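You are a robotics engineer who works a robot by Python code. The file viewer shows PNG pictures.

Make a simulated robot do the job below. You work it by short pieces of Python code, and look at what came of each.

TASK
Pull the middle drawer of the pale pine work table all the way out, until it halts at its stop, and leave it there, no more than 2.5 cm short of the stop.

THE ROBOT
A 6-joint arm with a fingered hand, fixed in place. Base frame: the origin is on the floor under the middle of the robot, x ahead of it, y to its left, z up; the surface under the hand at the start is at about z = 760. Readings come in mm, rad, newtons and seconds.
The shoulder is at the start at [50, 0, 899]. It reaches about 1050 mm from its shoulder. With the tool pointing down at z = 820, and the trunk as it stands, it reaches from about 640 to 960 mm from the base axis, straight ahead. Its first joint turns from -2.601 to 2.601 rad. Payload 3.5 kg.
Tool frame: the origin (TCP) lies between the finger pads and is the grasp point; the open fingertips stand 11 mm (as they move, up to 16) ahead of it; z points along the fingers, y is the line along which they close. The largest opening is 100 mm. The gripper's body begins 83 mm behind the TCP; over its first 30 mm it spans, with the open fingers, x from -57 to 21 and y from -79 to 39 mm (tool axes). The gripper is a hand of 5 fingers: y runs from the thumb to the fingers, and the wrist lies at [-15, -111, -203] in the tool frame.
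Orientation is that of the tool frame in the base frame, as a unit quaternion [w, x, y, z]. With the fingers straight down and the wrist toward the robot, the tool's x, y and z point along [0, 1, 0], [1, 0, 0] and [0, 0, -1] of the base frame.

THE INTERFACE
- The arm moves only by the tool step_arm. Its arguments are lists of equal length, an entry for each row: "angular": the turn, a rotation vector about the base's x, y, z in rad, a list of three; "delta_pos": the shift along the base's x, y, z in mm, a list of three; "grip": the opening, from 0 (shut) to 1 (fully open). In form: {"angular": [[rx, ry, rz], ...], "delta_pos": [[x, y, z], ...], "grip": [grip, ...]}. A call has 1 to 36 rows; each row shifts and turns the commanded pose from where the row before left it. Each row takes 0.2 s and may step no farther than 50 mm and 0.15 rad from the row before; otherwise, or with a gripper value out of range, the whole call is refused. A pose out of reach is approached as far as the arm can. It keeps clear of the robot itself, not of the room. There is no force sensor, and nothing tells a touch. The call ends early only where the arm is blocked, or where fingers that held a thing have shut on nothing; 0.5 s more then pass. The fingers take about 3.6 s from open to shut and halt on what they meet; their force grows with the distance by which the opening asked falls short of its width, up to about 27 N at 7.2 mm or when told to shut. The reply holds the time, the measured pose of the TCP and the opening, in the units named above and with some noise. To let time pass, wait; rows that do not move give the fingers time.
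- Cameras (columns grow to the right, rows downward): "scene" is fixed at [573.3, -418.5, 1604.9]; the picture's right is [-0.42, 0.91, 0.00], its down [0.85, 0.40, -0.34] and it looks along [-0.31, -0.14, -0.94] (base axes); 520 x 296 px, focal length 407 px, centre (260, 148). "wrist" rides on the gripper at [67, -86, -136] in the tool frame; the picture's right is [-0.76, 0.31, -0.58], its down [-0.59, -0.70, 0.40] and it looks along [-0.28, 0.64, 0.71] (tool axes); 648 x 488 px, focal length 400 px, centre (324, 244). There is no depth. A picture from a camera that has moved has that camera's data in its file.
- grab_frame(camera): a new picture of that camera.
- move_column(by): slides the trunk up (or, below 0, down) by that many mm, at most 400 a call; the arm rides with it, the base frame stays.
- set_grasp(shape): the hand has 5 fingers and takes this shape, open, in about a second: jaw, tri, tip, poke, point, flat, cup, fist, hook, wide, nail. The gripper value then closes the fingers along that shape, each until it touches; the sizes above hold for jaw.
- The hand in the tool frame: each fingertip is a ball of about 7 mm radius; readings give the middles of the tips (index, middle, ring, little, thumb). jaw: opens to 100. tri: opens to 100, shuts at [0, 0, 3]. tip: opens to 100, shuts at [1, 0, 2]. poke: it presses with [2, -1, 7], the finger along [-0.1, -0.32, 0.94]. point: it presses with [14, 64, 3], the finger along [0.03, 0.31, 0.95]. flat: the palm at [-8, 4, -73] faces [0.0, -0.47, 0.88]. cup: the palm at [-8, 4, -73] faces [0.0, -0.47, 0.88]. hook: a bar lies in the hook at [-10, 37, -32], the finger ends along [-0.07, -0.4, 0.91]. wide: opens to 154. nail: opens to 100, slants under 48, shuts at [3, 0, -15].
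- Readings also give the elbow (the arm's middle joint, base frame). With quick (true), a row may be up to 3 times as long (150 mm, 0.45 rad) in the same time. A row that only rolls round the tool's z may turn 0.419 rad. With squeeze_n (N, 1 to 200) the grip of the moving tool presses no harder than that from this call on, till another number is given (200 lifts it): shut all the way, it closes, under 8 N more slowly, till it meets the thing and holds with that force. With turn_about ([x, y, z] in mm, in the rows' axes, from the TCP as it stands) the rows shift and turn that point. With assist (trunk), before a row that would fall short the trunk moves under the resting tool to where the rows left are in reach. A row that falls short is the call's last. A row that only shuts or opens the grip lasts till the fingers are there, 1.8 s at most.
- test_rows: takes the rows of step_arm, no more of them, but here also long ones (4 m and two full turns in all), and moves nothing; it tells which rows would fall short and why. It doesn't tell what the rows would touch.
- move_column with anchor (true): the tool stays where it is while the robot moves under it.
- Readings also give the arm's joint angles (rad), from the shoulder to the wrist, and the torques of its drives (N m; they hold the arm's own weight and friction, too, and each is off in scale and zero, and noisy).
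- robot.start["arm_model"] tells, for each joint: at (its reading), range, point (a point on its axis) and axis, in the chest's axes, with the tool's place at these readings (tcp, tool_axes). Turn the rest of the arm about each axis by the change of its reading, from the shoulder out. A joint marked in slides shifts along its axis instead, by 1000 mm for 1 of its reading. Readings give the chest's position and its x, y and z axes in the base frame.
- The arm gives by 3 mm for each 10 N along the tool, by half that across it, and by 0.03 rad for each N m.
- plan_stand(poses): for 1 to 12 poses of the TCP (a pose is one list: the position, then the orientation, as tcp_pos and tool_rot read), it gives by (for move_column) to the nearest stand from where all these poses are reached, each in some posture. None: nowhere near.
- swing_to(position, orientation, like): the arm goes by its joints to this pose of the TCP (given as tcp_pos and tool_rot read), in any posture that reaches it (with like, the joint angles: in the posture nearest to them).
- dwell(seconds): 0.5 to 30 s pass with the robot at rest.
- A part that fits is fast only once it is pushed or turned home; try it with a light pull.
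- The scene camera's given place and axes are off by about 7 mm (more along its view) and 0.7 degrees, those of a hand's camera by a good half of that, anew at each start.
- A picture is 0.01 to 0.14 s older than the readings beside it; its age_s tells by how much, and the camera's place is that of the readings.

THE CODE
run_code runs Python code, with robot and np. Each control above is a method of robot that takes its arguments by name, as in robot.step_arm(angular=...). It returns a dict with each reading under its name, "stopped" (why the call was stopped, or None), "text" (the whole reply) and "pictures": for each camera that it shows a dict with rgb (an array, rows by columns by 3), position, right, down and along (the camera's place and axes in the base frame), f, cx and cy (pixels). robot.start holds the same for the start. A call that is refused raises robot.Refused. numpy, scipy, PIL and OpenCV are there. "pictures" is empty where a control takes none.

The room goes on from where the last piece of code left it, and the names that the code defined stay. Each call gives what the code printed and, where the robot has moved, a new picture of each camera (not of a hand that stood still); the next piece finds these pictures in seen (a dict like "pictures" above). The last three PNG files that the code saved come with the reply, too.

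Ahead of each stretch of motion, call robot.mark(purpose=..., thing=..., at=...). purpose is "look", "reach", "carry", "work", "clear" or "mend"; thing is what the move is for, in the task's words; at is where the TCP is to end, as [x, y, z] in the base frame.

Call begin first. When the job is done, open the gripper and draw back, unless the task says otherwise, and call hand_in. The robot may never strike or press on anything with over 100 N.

Request:
begin()

```text
The code runs in /workdir/runs/start0.
time: 0.0
tcp_pos: [543.7, -506.7, 814.3]
tool_rot: [0.001, 0.707, 0.707, 0.001]
width: 99.9
shape: jaw
fingertips: [[6.1, 54.8, -0.1], [-11.0, 56.7, 3.9], [-29.0, 57.9, 0.1], [-43.0, 52.7, -20.1], [0.1, -58.1, 2.9]]
joint angles: [0.937, 1.752, 0.0, 0.178, 0.518, -1.363, -0.942]
joint torques: [1.42, 18.32, -0.37, 3.51, 0.99, 0.6, 0.28]
elbow: [377.2, -441.4, 1001.7]
trunk travel left (down, up): [-394.0, 316.0]
chest position: [-0.9, -1.3, 898.2]
chest axes: [[1.0, -0.0004, 0.001], [0.0004, 1.0, 0.0005], [-0.001, -0.0005, 1.0]]
at 0 s; pictures: scene, wrist
```

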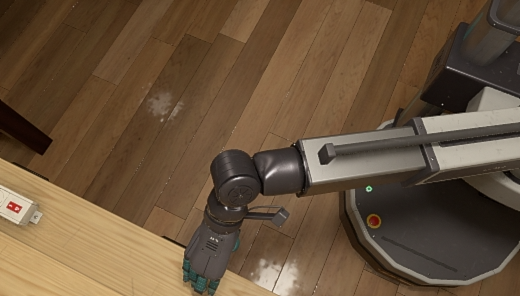

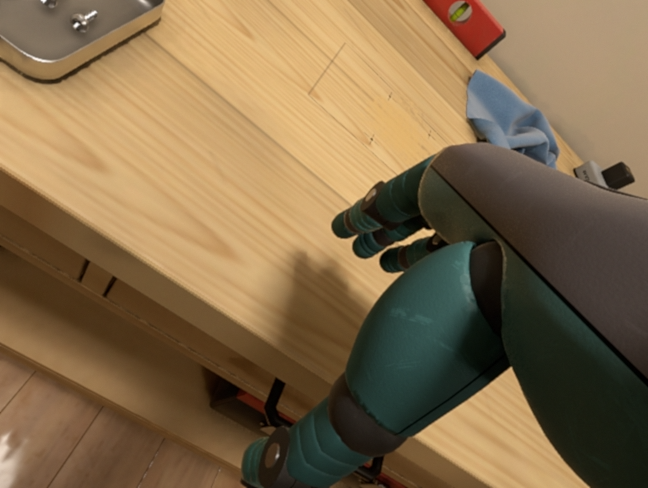

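```python
import numpy as np, cv2
from PIL import Image
s=robot.start
print(s.keys())
print(s['text'])
print(s['arm_model'])
for k,p in s['pictures'].items():
    print(k,{a:b for a,b in p.items() if a!='rgb'})
    Image.fromarray(p['rgb']).resize((p['rgb'].shape[1]*3 if k=='scene' else p['rgb'].shape[1]*2,p['rgb'].shape[0]*3 if k=='scene' else p['rgb'].shape[0]*2),Image.LANCZOS).save(k+'0.png')
```

```text
dict_keys(['stopped', 'text', 'time', 'tcp_pos', 'tool_rot', 'width', 'shape', 'fingertips', 'joint angles', 'joint torques', 'elbow', 'trunk travel left (down, up)', 'chest position', 'chest axes', 'pictures', 'arm_model'])
time: 0.0
tcp_pos: [543.7, -506.7, 814.3]
tool_rot: [0.001, 0.707, 0.707, 0.001]
width: 99.9
shape: jaw
fingertips: [[6.1, 54.8, -0.1], [-11.0, 56.7, 3.9], [-29.0, 57.9, 0.1], [-43.0, 52.7, -20.1], [0.1, -58.1, 2.9]]
joint angles: [0.937, 1.752, 0.0, 0.178, 0.518, -1.363, -0.942]
joint torques: [1.42, 18.32, -0.37, 3.51, 0.99, 0.6, 0.28]
elbow: [377.2, -441.4, 1001.7]
trunk travel left (down, up): [-394.0, 316.0]
chest position: [-0.9, -1.3, 898.2]
chest axes: [[1.0, -0.0004, 0.001], [0.0004, 1.0, 0.0005], [-0.001, -0.0005, 1.0]]
{'at': [0.93654, 1.75318, 0.0, 0.17733, 0.51819, -1.36328, -0.943], 'range': [[-2.56563, 2.56563], [0.66323, 2.40855], [0.0, 0.0], [0.0, 0.33161], [-2.86234, 2.86234], [-2.00713, 2.00713], [-3.00197, 3.00197]], 'point': [[50.7, 0.4, -129.7], [50.9, 0.4, 0.3], [260.7, -284.7, 65.5], [375.7, -441.0, 101.2], [375.7, -441.0, 101.2], [434.0, -520.2, 119.3], [473.0, -520.2, 67.4]], 'axis': [[-0.001, -0.0005, -1.0], [-0.8056, -0.5925, 0.0011], [0.0, 0.0, 0.0], [0.5829, -0.7921, 0.1812], [0.5829, -0.7921, 0.1812], [-0.6471, -0.5873, -0.4862], [0.6011, -0.0006, -0.7992]], 'slides': [False, False, False, True, False, False, False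], 'tcp': [545.0, -505.3, -83.7], 'tool_axes': [[0.0004, 1.0, -0.0005], [1.0, -0.0004, -0.0009], [-0.0009, -0.0005, -1.0]]}
scene {'position': array([ 573.3, -418.5, 1604.9]), 'right': array([-0.4209,  0.9071,  0.    ]), 'down': array([ 0.8528,  0.3958, -0.3407]), 'along': array([-0.309 , -0.1434, -0.9402]), 'f': 406.6, 'cx': 260.0, 'cy': 148.0, 'age_s': 0.042}
wrist {'position': array([ 458.2, -439.1,  950.9]), 'right': array([ 0.3057, -0.7575,  0.5769]), 'down': array([-0.7033, -0.588 , -0.3995]), 'along': array([ 0.6418, -0.2836, -0.7126]), 'f': 399.5, 'cx': 324.0, 'cy': 244.0, 'age_s': 0.051}
at 0 s; pictures: scene0.png, wrist0.png
```

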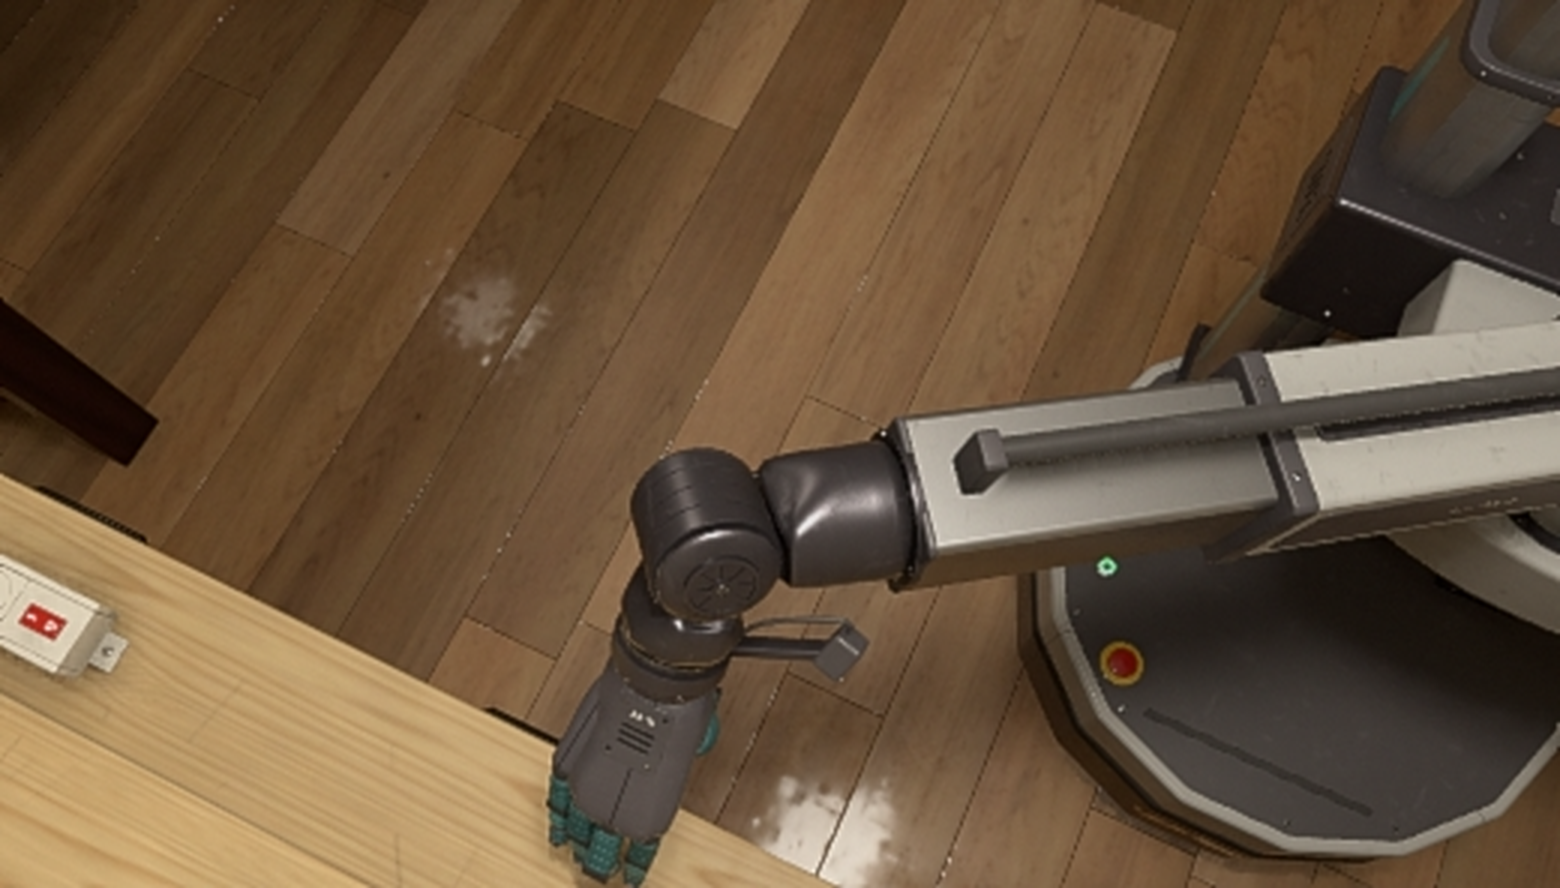

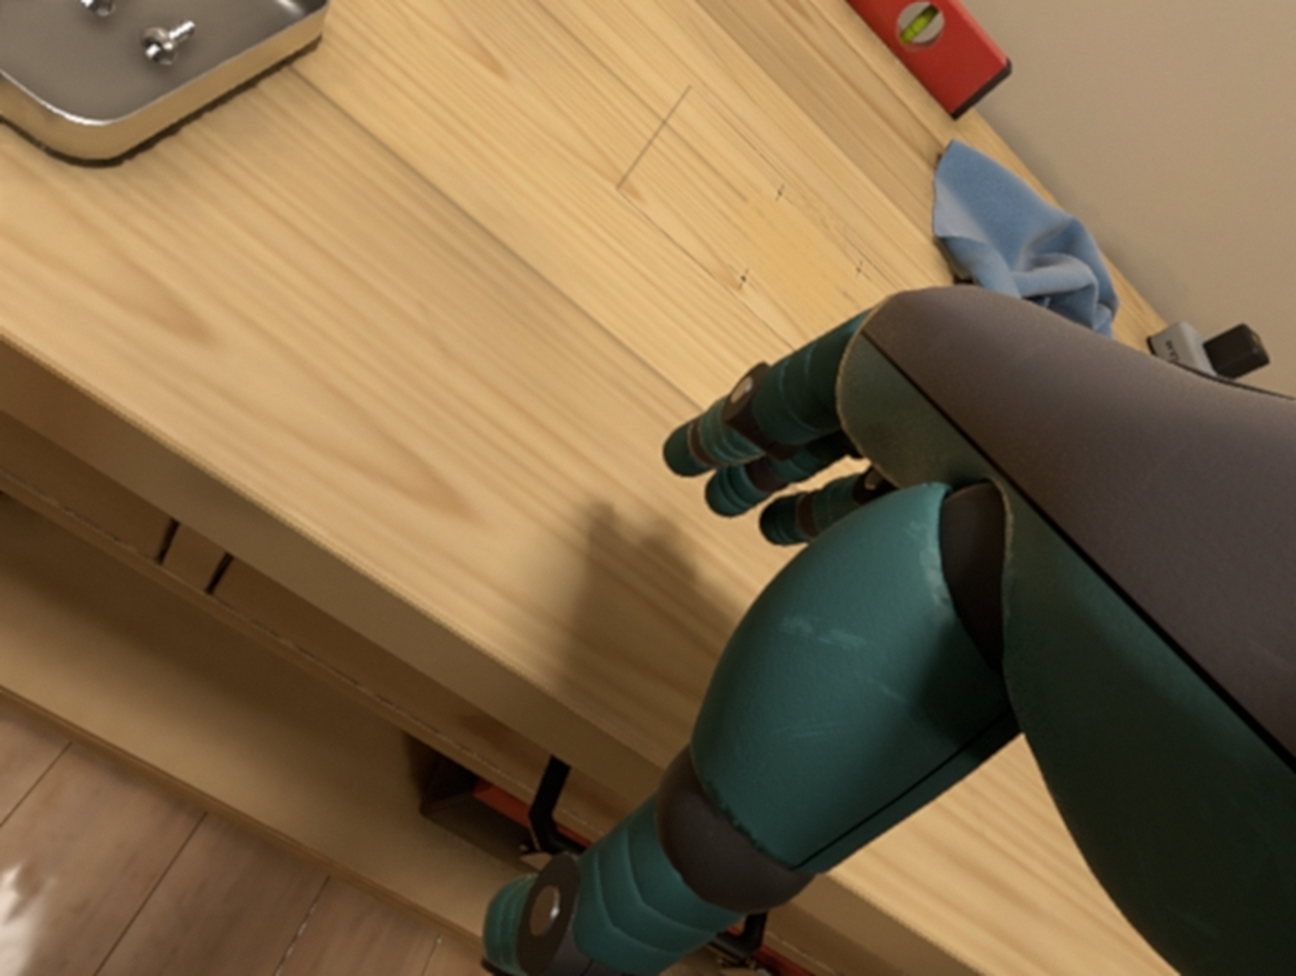

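```python
def ray(p,u,v):
    d=p['along']+p['right']*(u-p['cx'])/p['f']+p['down']*(v-p['cy'])/p['f']
    return np.array(p['position'],float),d/np.linalg.norm(d)
def onz(p,u,v,z):
    o,d=ray(p,u,v); return o+d*(z-o[2])/d[2]
def onx(p,u,v,x):
    o,d=ray(p,u,v); return o+d*(x-o[0])/d[0]
def proj(p,X):
    d=np.array(X,float)-p['position']; z=d@p['along']
    return np.array([p['cx']+p['f']*(d@p['right'])/z,p['cy']+p['f']*(d@p['down'])/z])
def tri(obs):
    A=np.zeros((3,3));b=np.zeros(3)
    rs=[ray(*o) for o in obs]
    for o,d in rs:
        M=np.eye(3)-np.outer(d,d);A+=M;b+=M@o
    X=np.linalg.solve(A,b)
    return X,[np.linalg.norm((np.eye(3)-np.outer(d,d))@(X-o)) for o,d in rs]
np.set_printoptions(precision=1,suppress=True)
S0=s['pictures']['scene'];W0=s['pictures']['wrist']
for u,v in [(0,474),(400,668),(838,888)]: print('edge',onz(S0,u/3,v/3,760))
for u,v in [(0,335),(400,590),(660,765),(830,880),(960,970)]: print('edge w',onz(W0,u/2,v/2,760))
for z in (720,690,660):
    print(z,[onz(S0,u/3,v/3,z) for u,v in [(40,487),(143,538),(490,710),(555,740)]])
    print(z,[onz(W0,u/2,v/2,z) for u,v in [(558,762),(540,825),(752,940),(760,915)]])
Image.fromarray(W0['rgb'][340:488,180:420]).resize((1440,888),Image.LANCZOS).point(lambda x:255*(x/255)**.6).save('a.png')
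Image.fromarray(S0['rgb'][140:296,0:260]).resize((1560,936),Image.LANCZOS).save('b.png')
```

```text
edge [  556.5 -1054.2   760. ]
edge [ 555.4 -716.2  760. ]
edge [ 558.5 -383.7  760. ]
edge w [ 549.6 -362.4  760. ]
edge w [ 550.8 -464.1  760. ]
edge w [ 549.4 -552.1  760. ]
edge w [ 548.2 -622.   760. ]
edge w [ 546.5 -683.9  760. ]
720 [array([  551.4, -1050.2,   720. ]), array([ 551.8, -955.6,  720. ]), array([ 553.3, -656.4,  720. ]), array([ 552.2, -604.2,  720. ])]
720 [array([ 550.6, -540.1,  720. ]), array([ 531.4, -542.4,  720. ]), array([ 534.1, -630.2,  720. ]), array([ 542.6, -631.4,  720. ])]
690 [array([  550.6, -1071.6,   690. ]), array([ 551.1, -973.8,  690. ]), array([ 552.6, -664.5,  690. ]), array([ 551.5, -610.5,  690. ])]
690 [array([ 562.7, -553.2,  690. ]), array([ 540.9, -555.9,  690. ]), array([ 543.9, -655.1,  690. ]), array([ 553.5, -656.4,  690. ])]
660 [array([  549.9, -1093. ,   660. ]), array([ 550.3, -992. ,  660. ]), array([ 551.9, -672.5,  660. ]), array([ 550.7, -616.8,  660. ])]
660 [array([ 574.7, -566.3,  660. ]), array([ 550.4, -569.3,  660. ]), array([ 553.8, -679.9,  660. ]), array([ 564.5, -681.4,  660. ])]
at 0 s; pictures: a.png, b.png
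```

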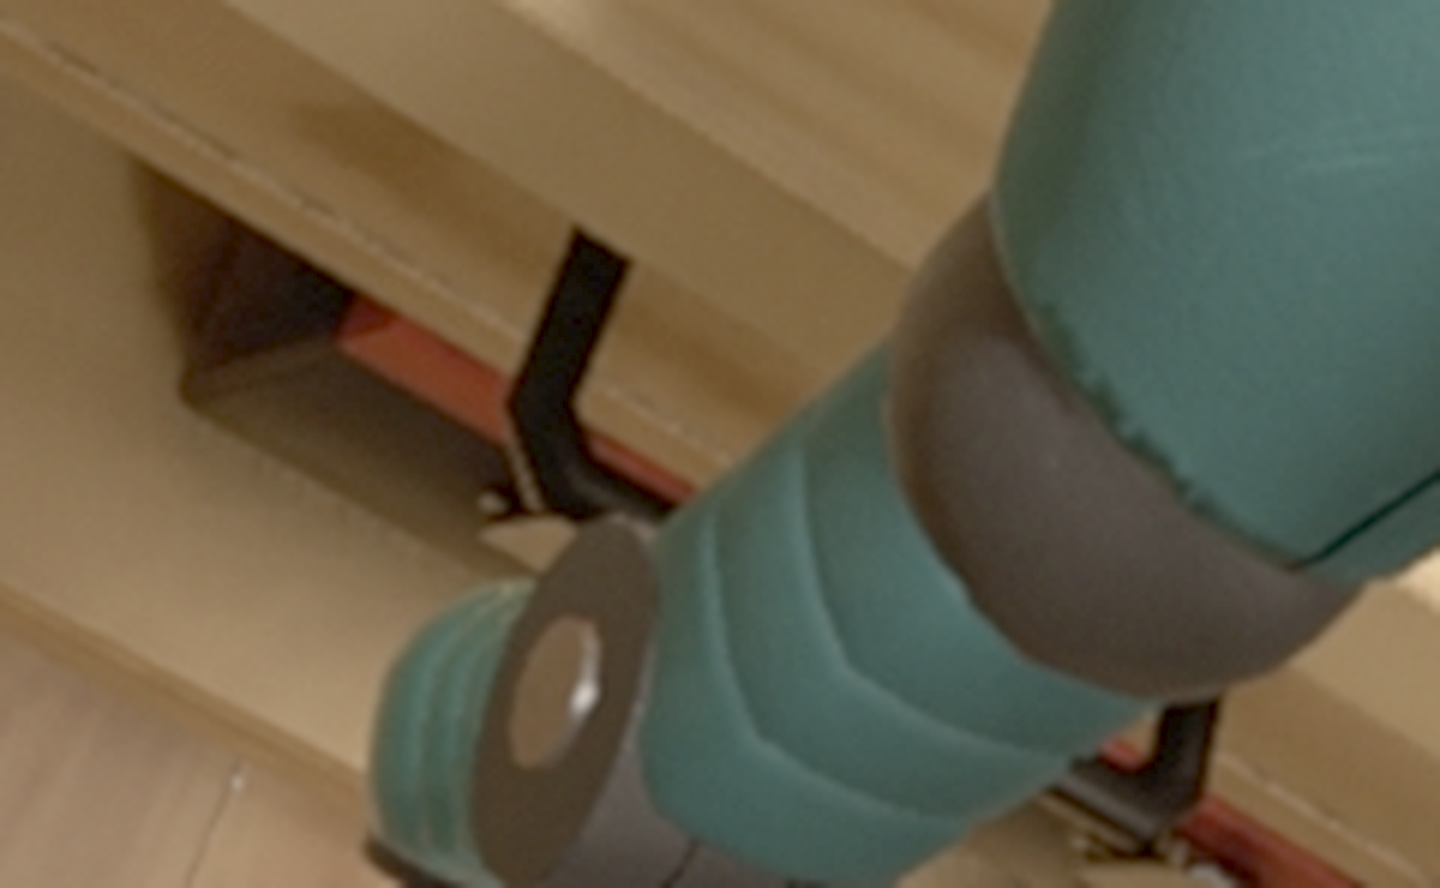

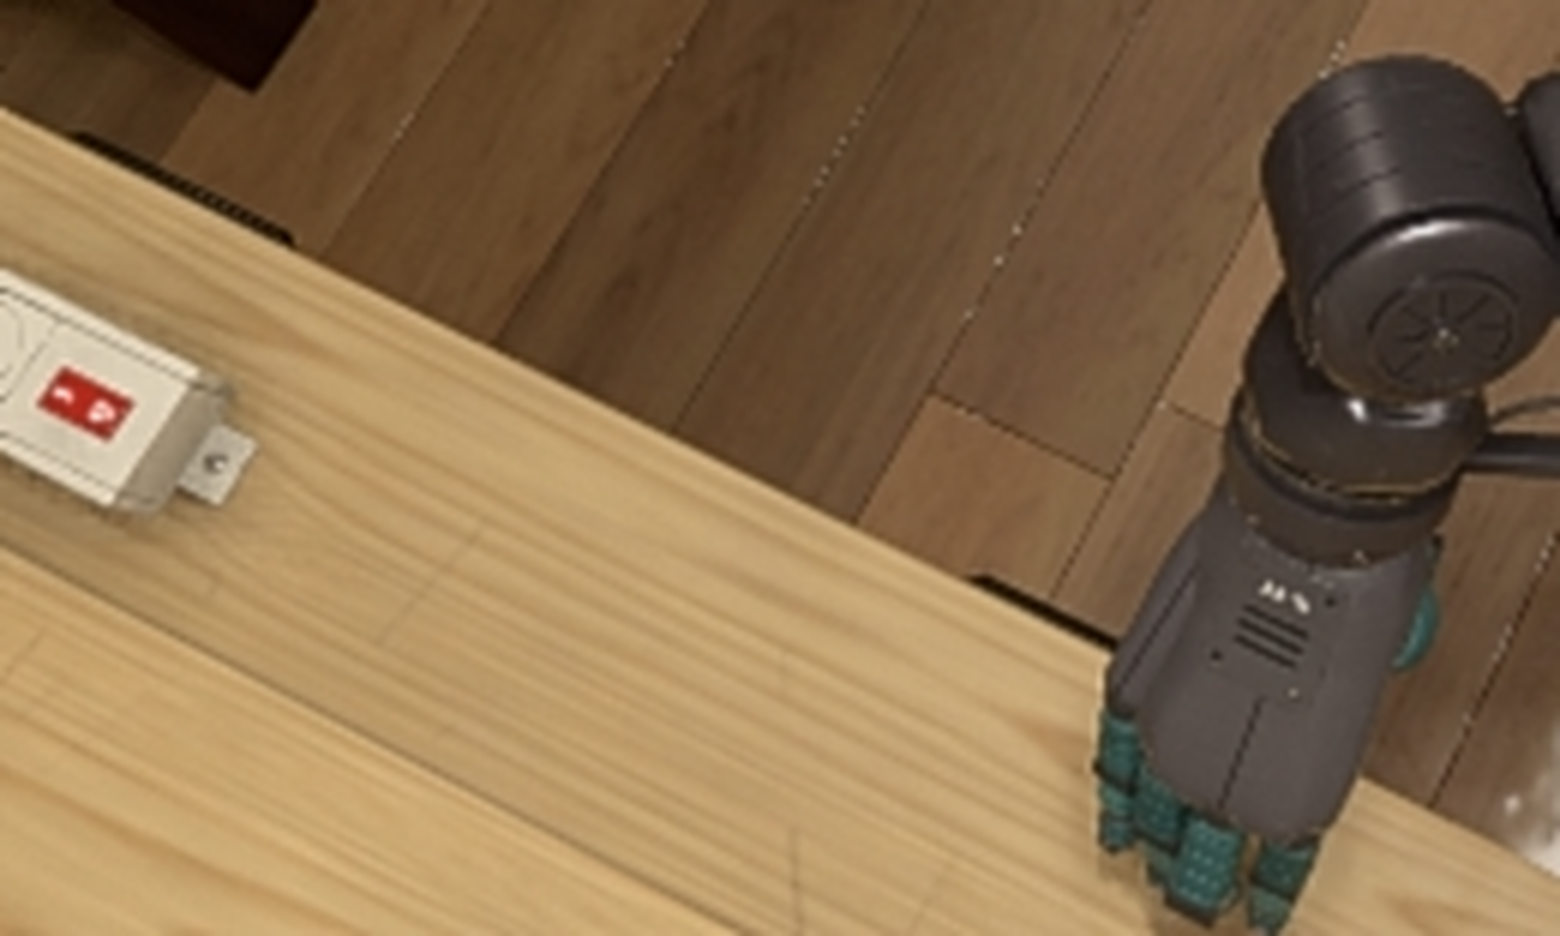

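```python
from scipy.spatial.transform import Rotation as Rot
def rect(p,x,y0,y1,z0,z1,sc=3,g=.6):
    ys=np.arange(y0,y1,-1/sc);zs=np.arange(z1,z0,-1/sc)
    Y,Z=np.meshgrid(ys,zs);D=np.stack([np.full_like(Y,x),Y,Z],-1)-p['position']
    a=D@p['along'];u=p['cx']+p['f']*(D@p['right'])/a-.5;v=p['cy']+p['f']*(D@p['down'])/a-.5
    u[a<=0]=-10
    im=cv2.remap(p['rgb'],u.astype('f4'),v.astype('f4'),cv2.INTER_CUBIC)
    return (255*(im/255)**g).astype('u1')
Image.fromarray(rect(W0,580,-280,-800,580,780)).save('a.png')
Image.fromarray(W0['rgb'][150:400,0:250]).resize((1000,1000),Image.LANCZOS).point(lambda x:255*(x/255)**.6).save('b.png')
print('under edge',[onx(W0,u/2,v/2,550) for u,v in [(0,410),(176,521),(230,555),(560,758)]])
print('drawer bottom',[[onx(W0,u/2,v/2,x) for u,v in [(160,563),(209,594)]] for x in (570,580,590)])
print([onz(W0,u,v,760) for u,v in [(0,0),(0,165),(430,0),(585,165)]])
def Rtool(t): # t: tilt of the fingers below horizontal
    z=np.array([np.cos(t),0,-np.sin(t)]);x=np.array([0,1.,0]);return np.stack([x,np.cross(z,x),z],1)
def quat(R):
    q=Rot.from_matrix(R).as_quat();return [q[3],*q[:3]]
for t in (0,10,20):
    r=robot.test_rows(angular=[[0,-np.radians(90-t),0],[0,0,0],[0,0,0],[0,0,0]],delta_pos=[[-110,-100,-125],[125,0,0],[-300,0,0],[-120,0,0]],grip=[.4]*4)
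    print(t,r['text'])
```

```text
under edge [array([ 550. , -362.1,  724.3]), array([ 550. , -409.4,  723.6]), array([ 550. , -425.3,  723.4]), array([ 550. , -537.9,  725.1])]
drawer bottom [[array([ 570. , -403.5,  634.1]), array([ 570. , -423.1,  632.8])], [array([ 580. , -400.3,  605.8]), array([ 580. , -421.6,  604.4])], [array([ 590. , -397.1,  577.4]), array([ 590. , -420.2,  575.9])]]
[array([ 626.1, -298.5,  760. ]), array([ 550.6, -361.6,  760. ]), array([1155.5, -515. ,  760. ]), array([1187.4, -931.6,  760. ])]
0 would fall short: row 4 (row 4: the arm would meet the robot's body; short by 61.0 mm and 0.0 rad; no clear posture reaches the last pose from here; it does with the tool turned by [0.0, -0.192, -0.192] rad about the base axes; with assist the robot looks for a place from which the rows are in reach)
fingertips at the last pose, as now bent (base frame): [[139.0, -600.0, 745.0], [143.0, -617.0, 747.0], [139.0, -634.0, 747.0], [118.0, -649.0, 743.0], [142.0, -606.0, 632.0]]
10 would fall short: row 4 (row 4: the arm would meet the robot's body; short by 50.0 mm and 0.0 rad; the last pose is in reach with the trunk moved by 100.0 mm; with assist the robot looks for a place from which the rows are in reach)
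fingertips at the last pose, as now bent (base frame): [[149.0, -600.0, 744.0], [153.0, -617.0, 746.0], [149.0, -634.0, 746.0], [128.0, -649.0, 746.0], [132.0, -606.0, 633.0]]
20 would fall short: row 4 (row 4: the arm would meet the robot's body; short by 35.0 mm and 0.0 rad; the last pose is in reach with the trunk moved by 50.0 mm; with assist the robot looks for a place from which the rows are in reach)
fingertips at the last pose, as now bent (base frame): [[158.0, -600.0, 742.0], [162.0, -617.0, 742.0], [159.0, -634.0, 744.0], [138.0, -649.0, 747.0], [122.0, -606.0, 635.0]]
at 0 s; pictures: scene, wrist, a.png, b.png
```

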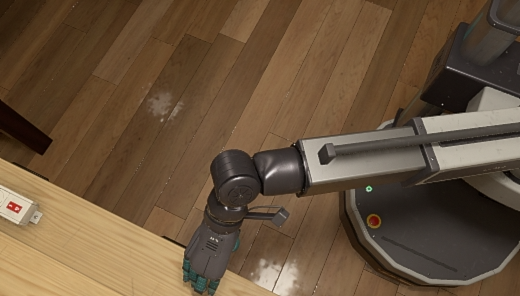

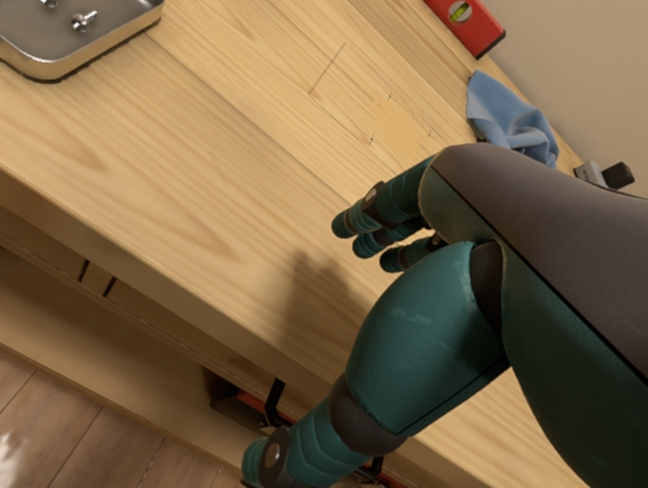

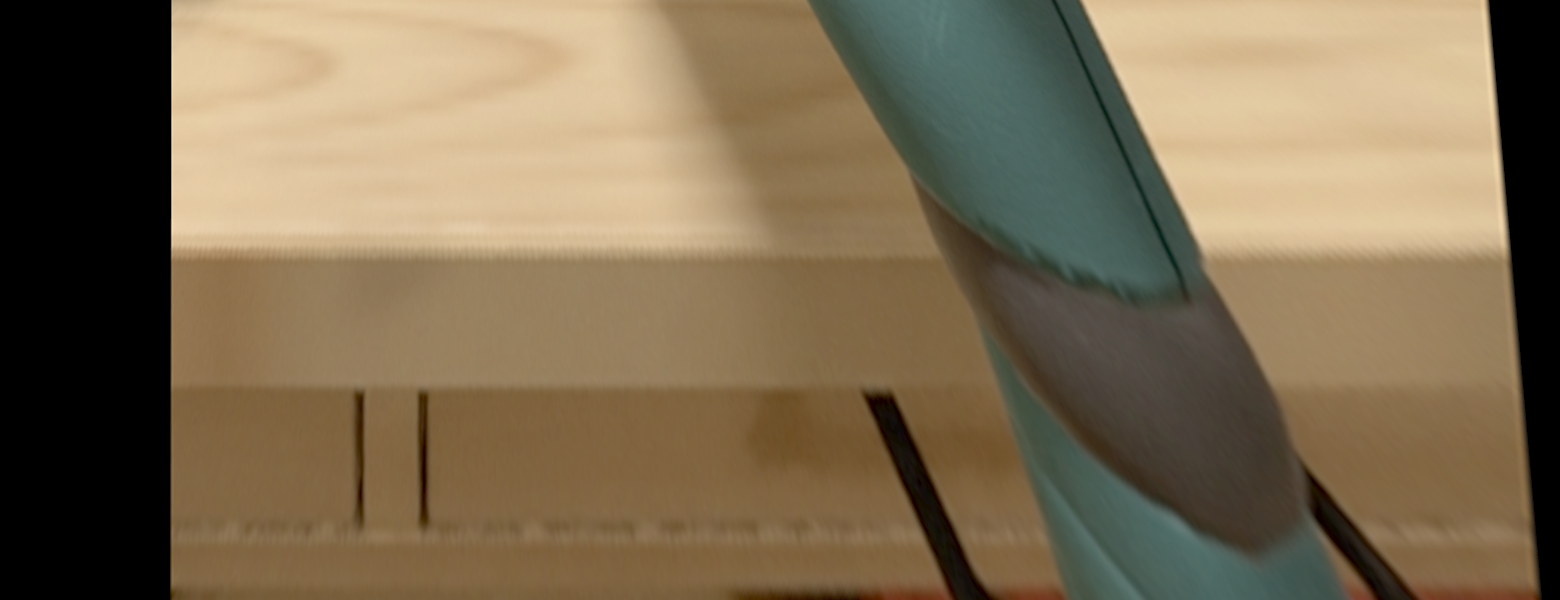

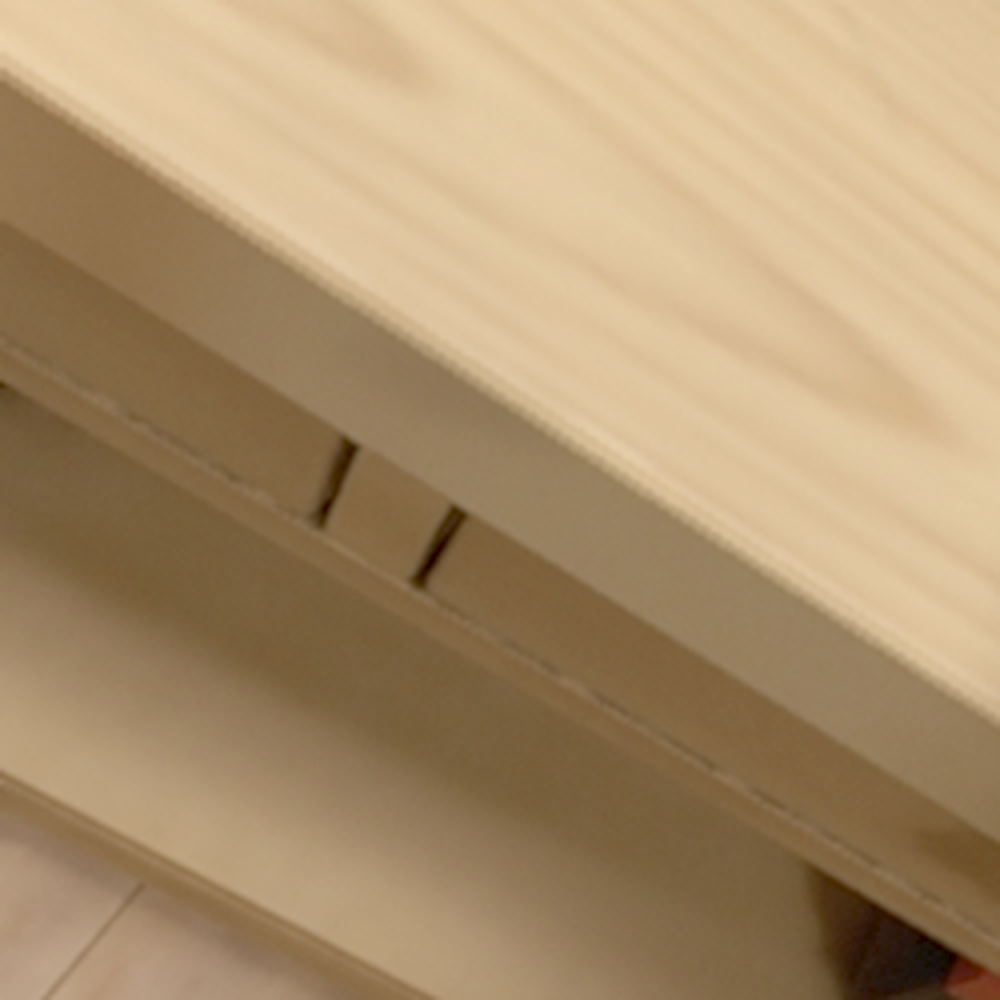

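```python
p0=np.array(s['tcp_pos']);R0=Rtool(np.pi/2)
for t,yaw in ((20,0),(25,0),(30,0),(35,0),(40,0),(20,-8),(25,-8),(30,-8)):
    R=Rot.from_euler('z',yaw,degrees=True).as_matrix()@Rtool(np.radians(t))
    rv=Rot.from_matrix(R@R0.T).as_rotvec()
    r=robot.test_rows(angular=[list(rv),[0,0,0],[0,0,0]],delta_pos=[list(np.array([440,-615,700])-p0),[115,0,-40],[-550,0,0]],grip=[.4]*3)
    print(t,yaw,r['text'].split('\n')[0])
```

```text
20 0 would fall short: row 3 (row 3: the arm would meet the robot's body; short by 145.0 mm and 0.0 rad; no clear posture reaches the last pose from here; it does with the tool turned by [0.0, 0.524, 0.0] rad about the base axes; with assist the robot looks for a place from which the rows are in reach)
25 0 would fall short: row 3 (row 3: the arm would meet the robot's body; short by 131.0 mm and 0.0 rad; no clear posture reaches the last pose from here; it does with the tool turned by [0.0, 0.262, 0.0] rad about the base axes; with assist the robot looks for a place from which the rows are in reach)
30 0 would fall short: row 3 (row 3: the arm would meet the robot's body; short by 104.0 mm and 0.0 rad; no clear posture reaches the last pose from here; it does with the tool turned by [0.0, 0.262, 0.0] rad about the base axes; with assist the robot looks for a place from which the rows are in reach)
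35 0 would fall short: row 3 (row 3: the arm would meet the robot's body; short by 60.0 mm and 0.0 rad; no clear posture reaches the last pose from here; it does with the tool turned by [0.0, 0.262, 0.0] rad about the base axes; with assist the robot looks for a place from which the rows are in reach)
40 0 every row is in reach
20 -8 would fall short: row 3 (row 3: the arm would meet the robot's body; short by 58.0 mm and 0.0 rad; no clear posture reaches the last pose from here; it does with the tool turned by [0.07, 0.524, 0.0] rad about the base axes; with assist the robot looks for a place from which the rows are in reach)
25 -8 would fall short: row 3 (row 3: the arm would meet the robot's body; short by 58.0 mm and 0.0 rad; no clear posture reaches the last pose from here; it does with the tool turned by [0.07, 0.524, 0.0] rad about the base axes; with assist the robot looks for a place from which the rows are in reach)
30 -8 would fall short: row 3 (row 3: the arm would meet the robot's body; short by 58.0 mm and 0.0 rad; no clear posture reaches the last pose from here; it does with the tool turned by [0.035, 0.262, 0.0] rad about the base axes; with assist the robot looks for a place from which the rows are in reach)
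at 0 s; pictures: scene, wrist
```

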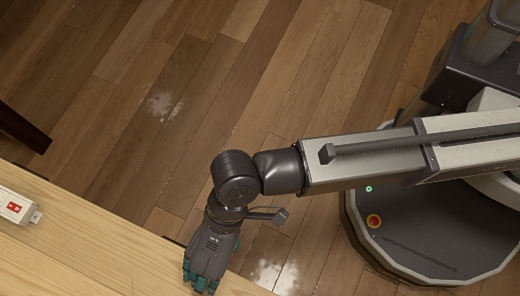

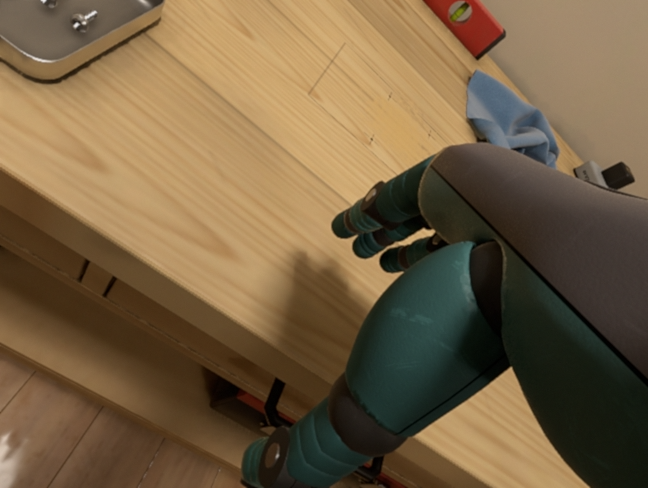

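```python
def ease(n):
    u=np.linspace(0,1,n+1);return u*u*(3-2*u)
n=16;u=ease(n)
P1=np.array([455,-560,812.]);P2=np.array([465,-618,715.])
path=[(1-a)**2*p0+2*a*(1-a)*P1+a*a*P2 for a in u]
tl=np.radians(90-55*u)
for p,t in zip(path,tl):
    f=p+Rtool(t)@[0,67,11]; th=p+Rtool(t)@[0,-68,11]
    assert (f[0]<535 or f[2]>790) and (th[0]<535 or th[2]>790),(f,th)
rows=dict(angular=[[0,float(d),0] for d in np.diff(tl)],delta_pos=np.diff(path,axis=0).tolist(),grip=np.linspace(1,.4,n+1)[1:].tolist())
print(robot.test_rows(**rows)['text'])
robot.mark(purpose='reach',thing='handle of the middle drawer',at=P2.tolist())
r=robot.step_arm(**rows);print(r['text'])
cmd=P2.copy()
```

```text
every row is in reach
fingertips at the last pose, as now bent (base frame): [[497.0, -611.0, 761.0], [501.0, -628.0, 760.0], [498.0, -645.0, 763.0], [479.0, -660.0, 771.0], [435.0, -617.0, 667.0]]
time: 4.3
tcp_pos: [465.5, -616.8, 716.5]
tool_rot: [0.327, 0.628, 0.626, 0.326]
width: 40.5
shape: jaw
fingertips: [[5.6, 27.5, 3.6], [-10.8, 27.2, 3.8], [-28.3, 28.0, 0.5], [-43.5, 28.8, -11.7], [0.4, -28.6, 3.3]]
joint angles: [1.283, 1.335, 0.0, 0.197, 1.674, -1.299, -1.824]
joint torques: [1.48, 18.86, -0.52, -6.84, 1.45, -0.16, 0.2]
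elbow: [210.4, -536.8, 764.6]
joints allow a turn about the tool's z of: [1.396, -1.571]
trunk travel left (down, up): [-394.0, 316.0]
chest position: [-1.2, -1.6, 898.2]
chest axes: [[1.0, 0.0, 0.0013], [0.0, 1.0, 0.0007], [-0.0013, -0.0007, 1.0]]
at 4 s; pictures: scene, wrist
```

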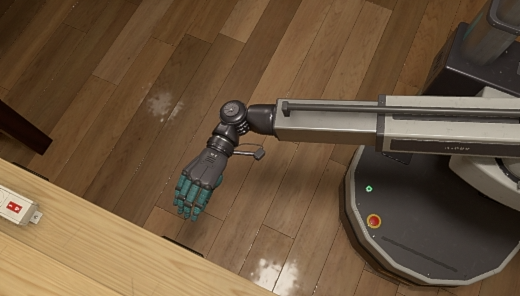

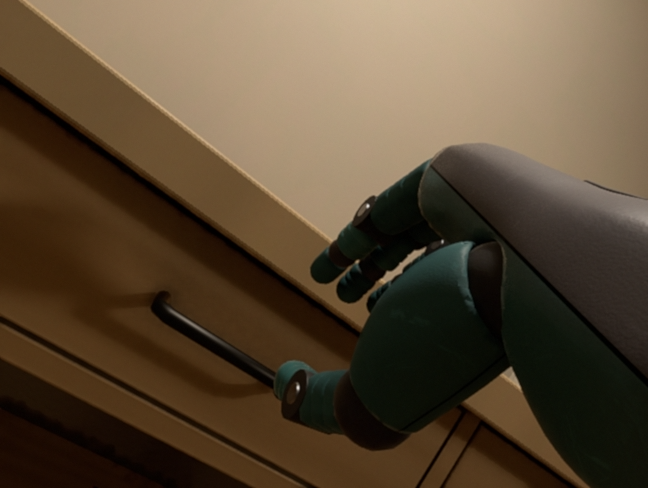

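```python
W1=seen['wrist'];S1=seen['scene']
def crop(p,u0,v0,u1,v1,sc,name,g=.55):
    Image.fromarray(p['rgb'][v0:v1,u0:u1]).resize(((u1-u0)*sc,(v1-v0)*sc),Image.LANCZOS).point(lambda x:255*(x/255)**g).save(name)
print({a:b for a,b in W1.items() if a!='rgb'})
crop(W1,120,250,340,430,6,'a.png')
Image.fromarray(rect(W1,580,-400,-900,560,780,g=.5)).save('b.png')
crop(S1,130,140,290,290,7,'c.png',.8)
```

```text
{'position': array([ 306.4, -550.8,  722.5]), 'right': array([-0.3, -0.8,  0.6]), 'down': array([-0.1, -0.6, -0.8]), 'along': array([ 1. , -0.3,  0.1]), 'f': 399.5, 'cx': 324.0, 'cy': 244.0, 'age_s': 0.022}
at 4 s; pictures: a.png, b.png, c.png
```

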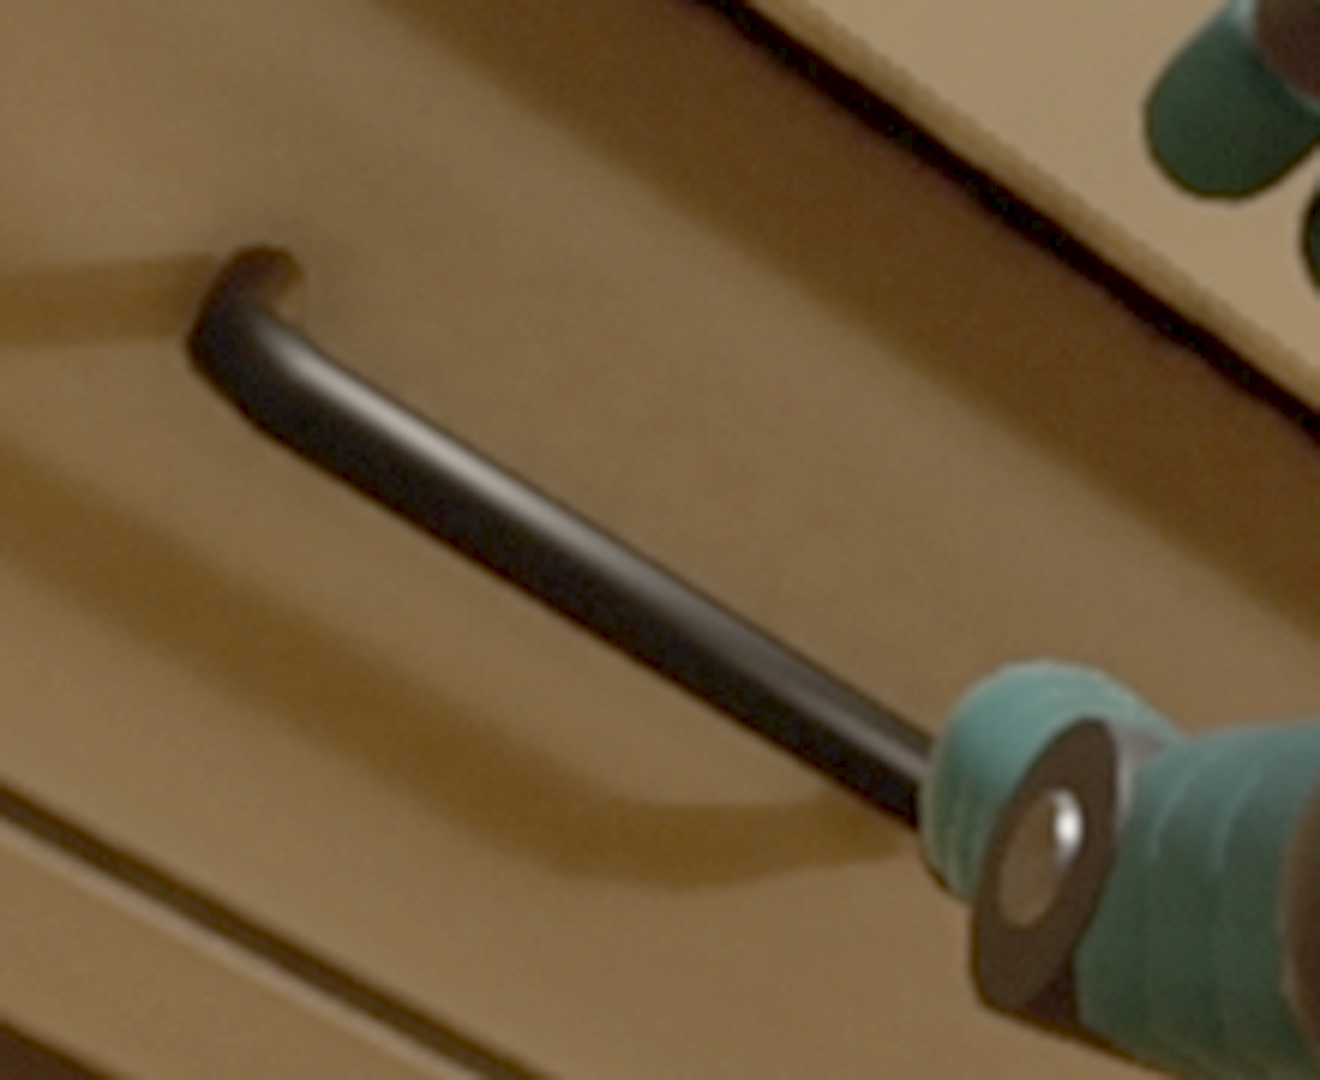

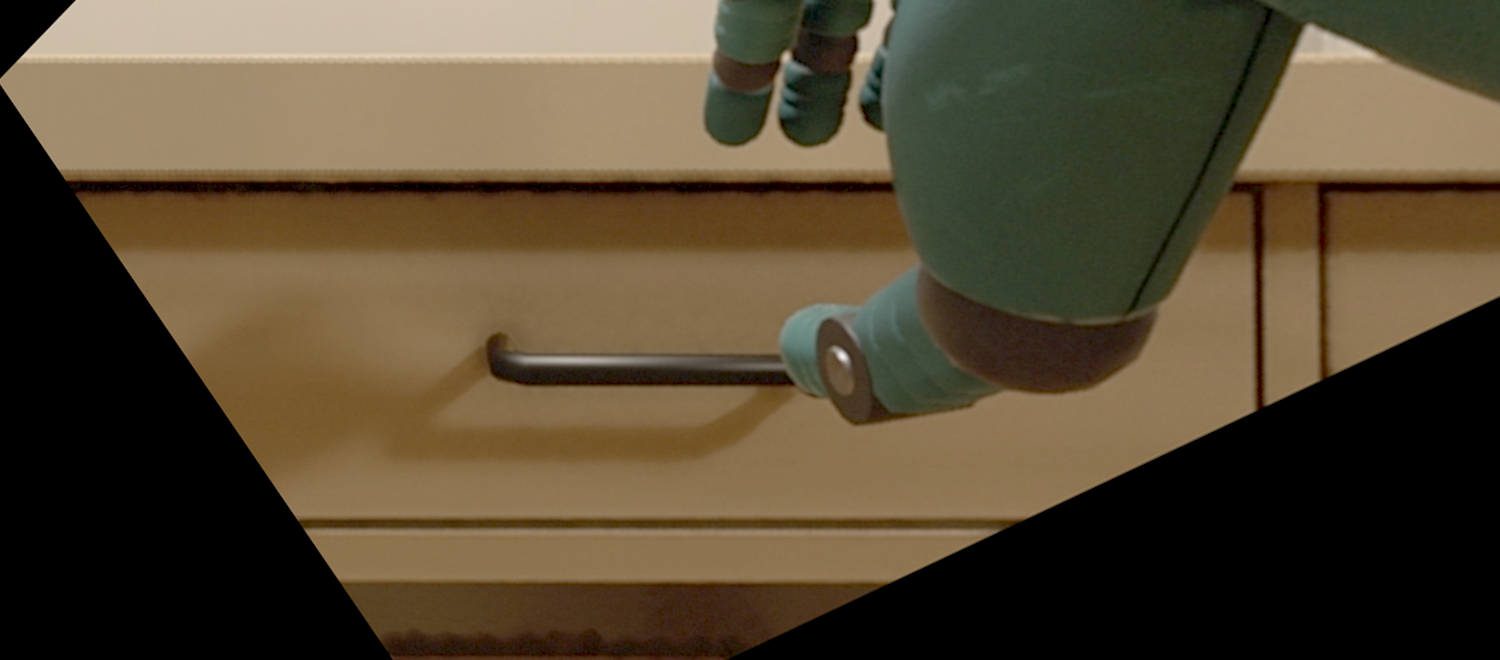

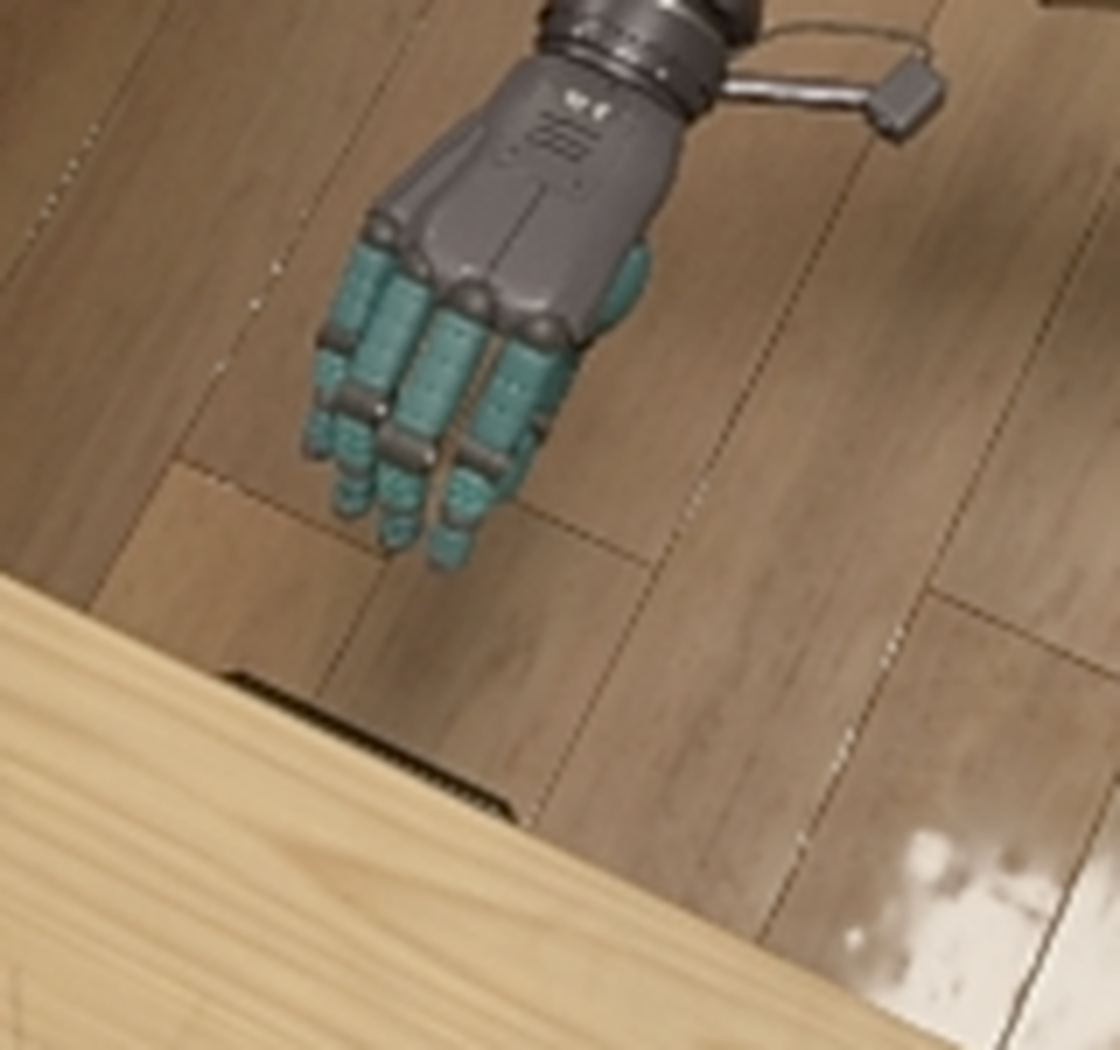

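```python
def line_y(obs):
    A=[];b=[]
    for o in obs:
        c,d=ray(*o);nn=np.array([d[2],-d[0]]);nn/=np.linalg.norm(nn);A.append(nn);b.append(nn@c[[0,2]])
    return np.linalg.lstsq(np.array(A),np.array(b),rcond=None)[0]
print('bar L',line_y([(W0,180+620/6,340+510/6),(W1,120+400/6,250+455/6)]))
print('bar R',line_y([(W0,180+1100/6,340+797/6),(W1,120+850/6,250+742/6)]))
print('bottom',line_y([(W0,180+200/6,340+140/6),(W1,120+250/6,250+935/6)]))
print('top edge',line_y([(W0,330,382.5),(W1,*proj(W1,[580,-560,780-58/3]))]))
print('under edge',line_y([(W0,280,379),(W1,*proj(W1,[580,-560,780-174/3]))]))
print('left post foot',onx(W1,120+262/6,250+282/6,580))
print('posts W0',[onz(W0,180+u/6,340+v/6,664) for u,v in [(600,250),(545,400),(1185,720),(1175,800)]])
print('scene bar',[onz(S1,130+u/7,140+v/7,664) for u,v in [(232,676),(508,808)]])
Rm=lambda r:Rot.from_quat([*r['tool_rot'][1:],r['tool_rot'][0]]).as_matrix()
R=Rm(r);T=np.array(r['tcp_pos'])
for f in r['fingertips']:
    X=T+R@f;print(X,proj(W1,X),(proj(S1,X)-[130,140])*7)
print('PIP idx',R.T@(tri([(W1,366,210),(S1,130+485/7,140+460/7)])[0]-T))
o,d=ray(W1,363,211);o=R.T@(o-T);d=R.T@d
for xx in (14,18,22):print(o+d*(xx-o[0])/d[0])
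```

```text
bar L [545.7 665.5]
bar R [545.2 664.8]
bottom [578.9 606.1]
top edge [551.  756.6]
under edge [551.3 722. ]
left post foot [ 580.  -566.1  665.1]
posts W0 [array([ 573. , -565.6,  664. ]), array([ 553.1, -566.3,  664. ]), array([ 560.1, -676. ,  664. ]), array([ 550.1, -677.1,  664. ])]
scene bar [array([ 552., -672.,  664.]), array([ 551.2, -571. ,  664. ])]
[ 484.2 -611.3  737. ] [326.2 265.6] [461.2 524.7]
[ 484.2 -627.7  736.6] [351.5 285.6] [414.2 502.3]
[ 481.9 -645.2  739.2] [382.5 302.1] [366.2 470.2]
[ 472.3 -660.3  746.8] [422.9 310.5] [333.2 416.4]
[ 451.8 -616.4  691.2] [292.8 380.9] [515.1 454.1]
PIP idx [ 10.2  41.5 -26.6]
[ 14.   35.6 -29.7]
[ 18.   26.1 -37.8]
[ 22.   16.6 -45.9]
at 4 s; pictures: none, as the robot has not moved
```

```python
crop(W1,295,130,475,330,6,'a.png',.5)
for nm,(u,v) in dict(iP=(485,460),mP=(408,447),rP=(360,400),iM=(545,328),mM=(473,297),iT=(450,545),mT=(398,528)).items():
    for z in (740,770,790):
        X=onz(S1,130+(u+12)/7,140+(v-20)/7,z);print(nm,X,R.T@(X-T),proj(W1,X),(proj(W1,X)-[295,130])*6)
```

```text
iP [ 456.8 -612.9  740. ] [  3.9  14.2 -20.6] [354.  270.4] [354.1 842.7]
iP [ 460.8 -606.1  770. ] [ 10.7  41.1 -34.5] [379.4 202. ] [506.3 432.2]
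iP [ 463.5 -601.6  790. ] [ 15.2  59.  -43.8] [395.4 158.8] [602.4 173. ]
mP [ 463.2 -636.3  740. ] [-19.5  18.  -15.3] [387.9 298.7] [ 557.5 1012.3]
mP [ 467.  -628.8  770. ] [-12.   44.7 -29.4] [409.5 233.3] [686.8 619.5]
mP [ 469.5 -623.7  790. ] [ -6.9  62.5 -38.8] [423.2 191.6] [769.1 369.5]
rP [ 456.4 -656.9  740. ] [-40.1  14.1 -20.9] [428.3 327.6] [ 799.8 1185.8]
rP [ 460.4 -648.6  770. ] [-31.8  41.  -34.8] [447.4 260.2] [914.6 781. ]
rP [ 463.1 -643.1  790. ] [-26.3  58.9 -44. ] [459.6 217.2] [987.7 523.5]
iM [ 411.7 -615.4  740. ] [  1.3 -11.6 -57.5] [415.3 296. ] [722.  995.8]
iM [ 417.3 -608.5  770. ] [  8.1  16.2 -70.2] [443.5 203.5] [890.7 441.1]
iM [ 421.1 -604.   790. ] [ 12.7  34.7 -78.6] [460.6 147.3] [993.5 103.5]
mM [ 412.3 -640.5  740. ] [-23.9 -11.2 -57. ] [468.5 338.6] [1041.2 1251.6]
mM [ 417.9 -632.8  770. ] [-16.1  16.6 -69.6] [490.7 247.8] [1174.4  706.7]
mM [ 421.6 -627.7  790. ] [-11.   35.1 -78.1] [504.4 192. ] [1256.2  372.2]
iT [ 484.6 -610.3  740. ] [ 6.6 30.2  2.1] [328.2 259.1] [199.2 774.8]
iT [ 487.6 -603.7  770. ] [ 13.2  56.5 -12.6] [351.8 200.2] [340.8 421. ]
iT [ 489.7 -599.2  790. ] [ 17.7  74.1 -22.4] [366.9 162.4] [431.5 194.2]
mT [ 486.6 -627.2  740. ] [-10.3  31.4   3.9] [352.9 278.5] [347.6 891.1]
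mT [ 489.6 -619.9  770. ] [ -3.1  57.7 -10.9] [374.4 220.4] [476.2 542.5]
mT [ 491.6 -615.1  790. ] [  1.8  75.2 -20.7] [388.2 183.1] [558.9 318.3]
at 4 s; pictures: a.png
```

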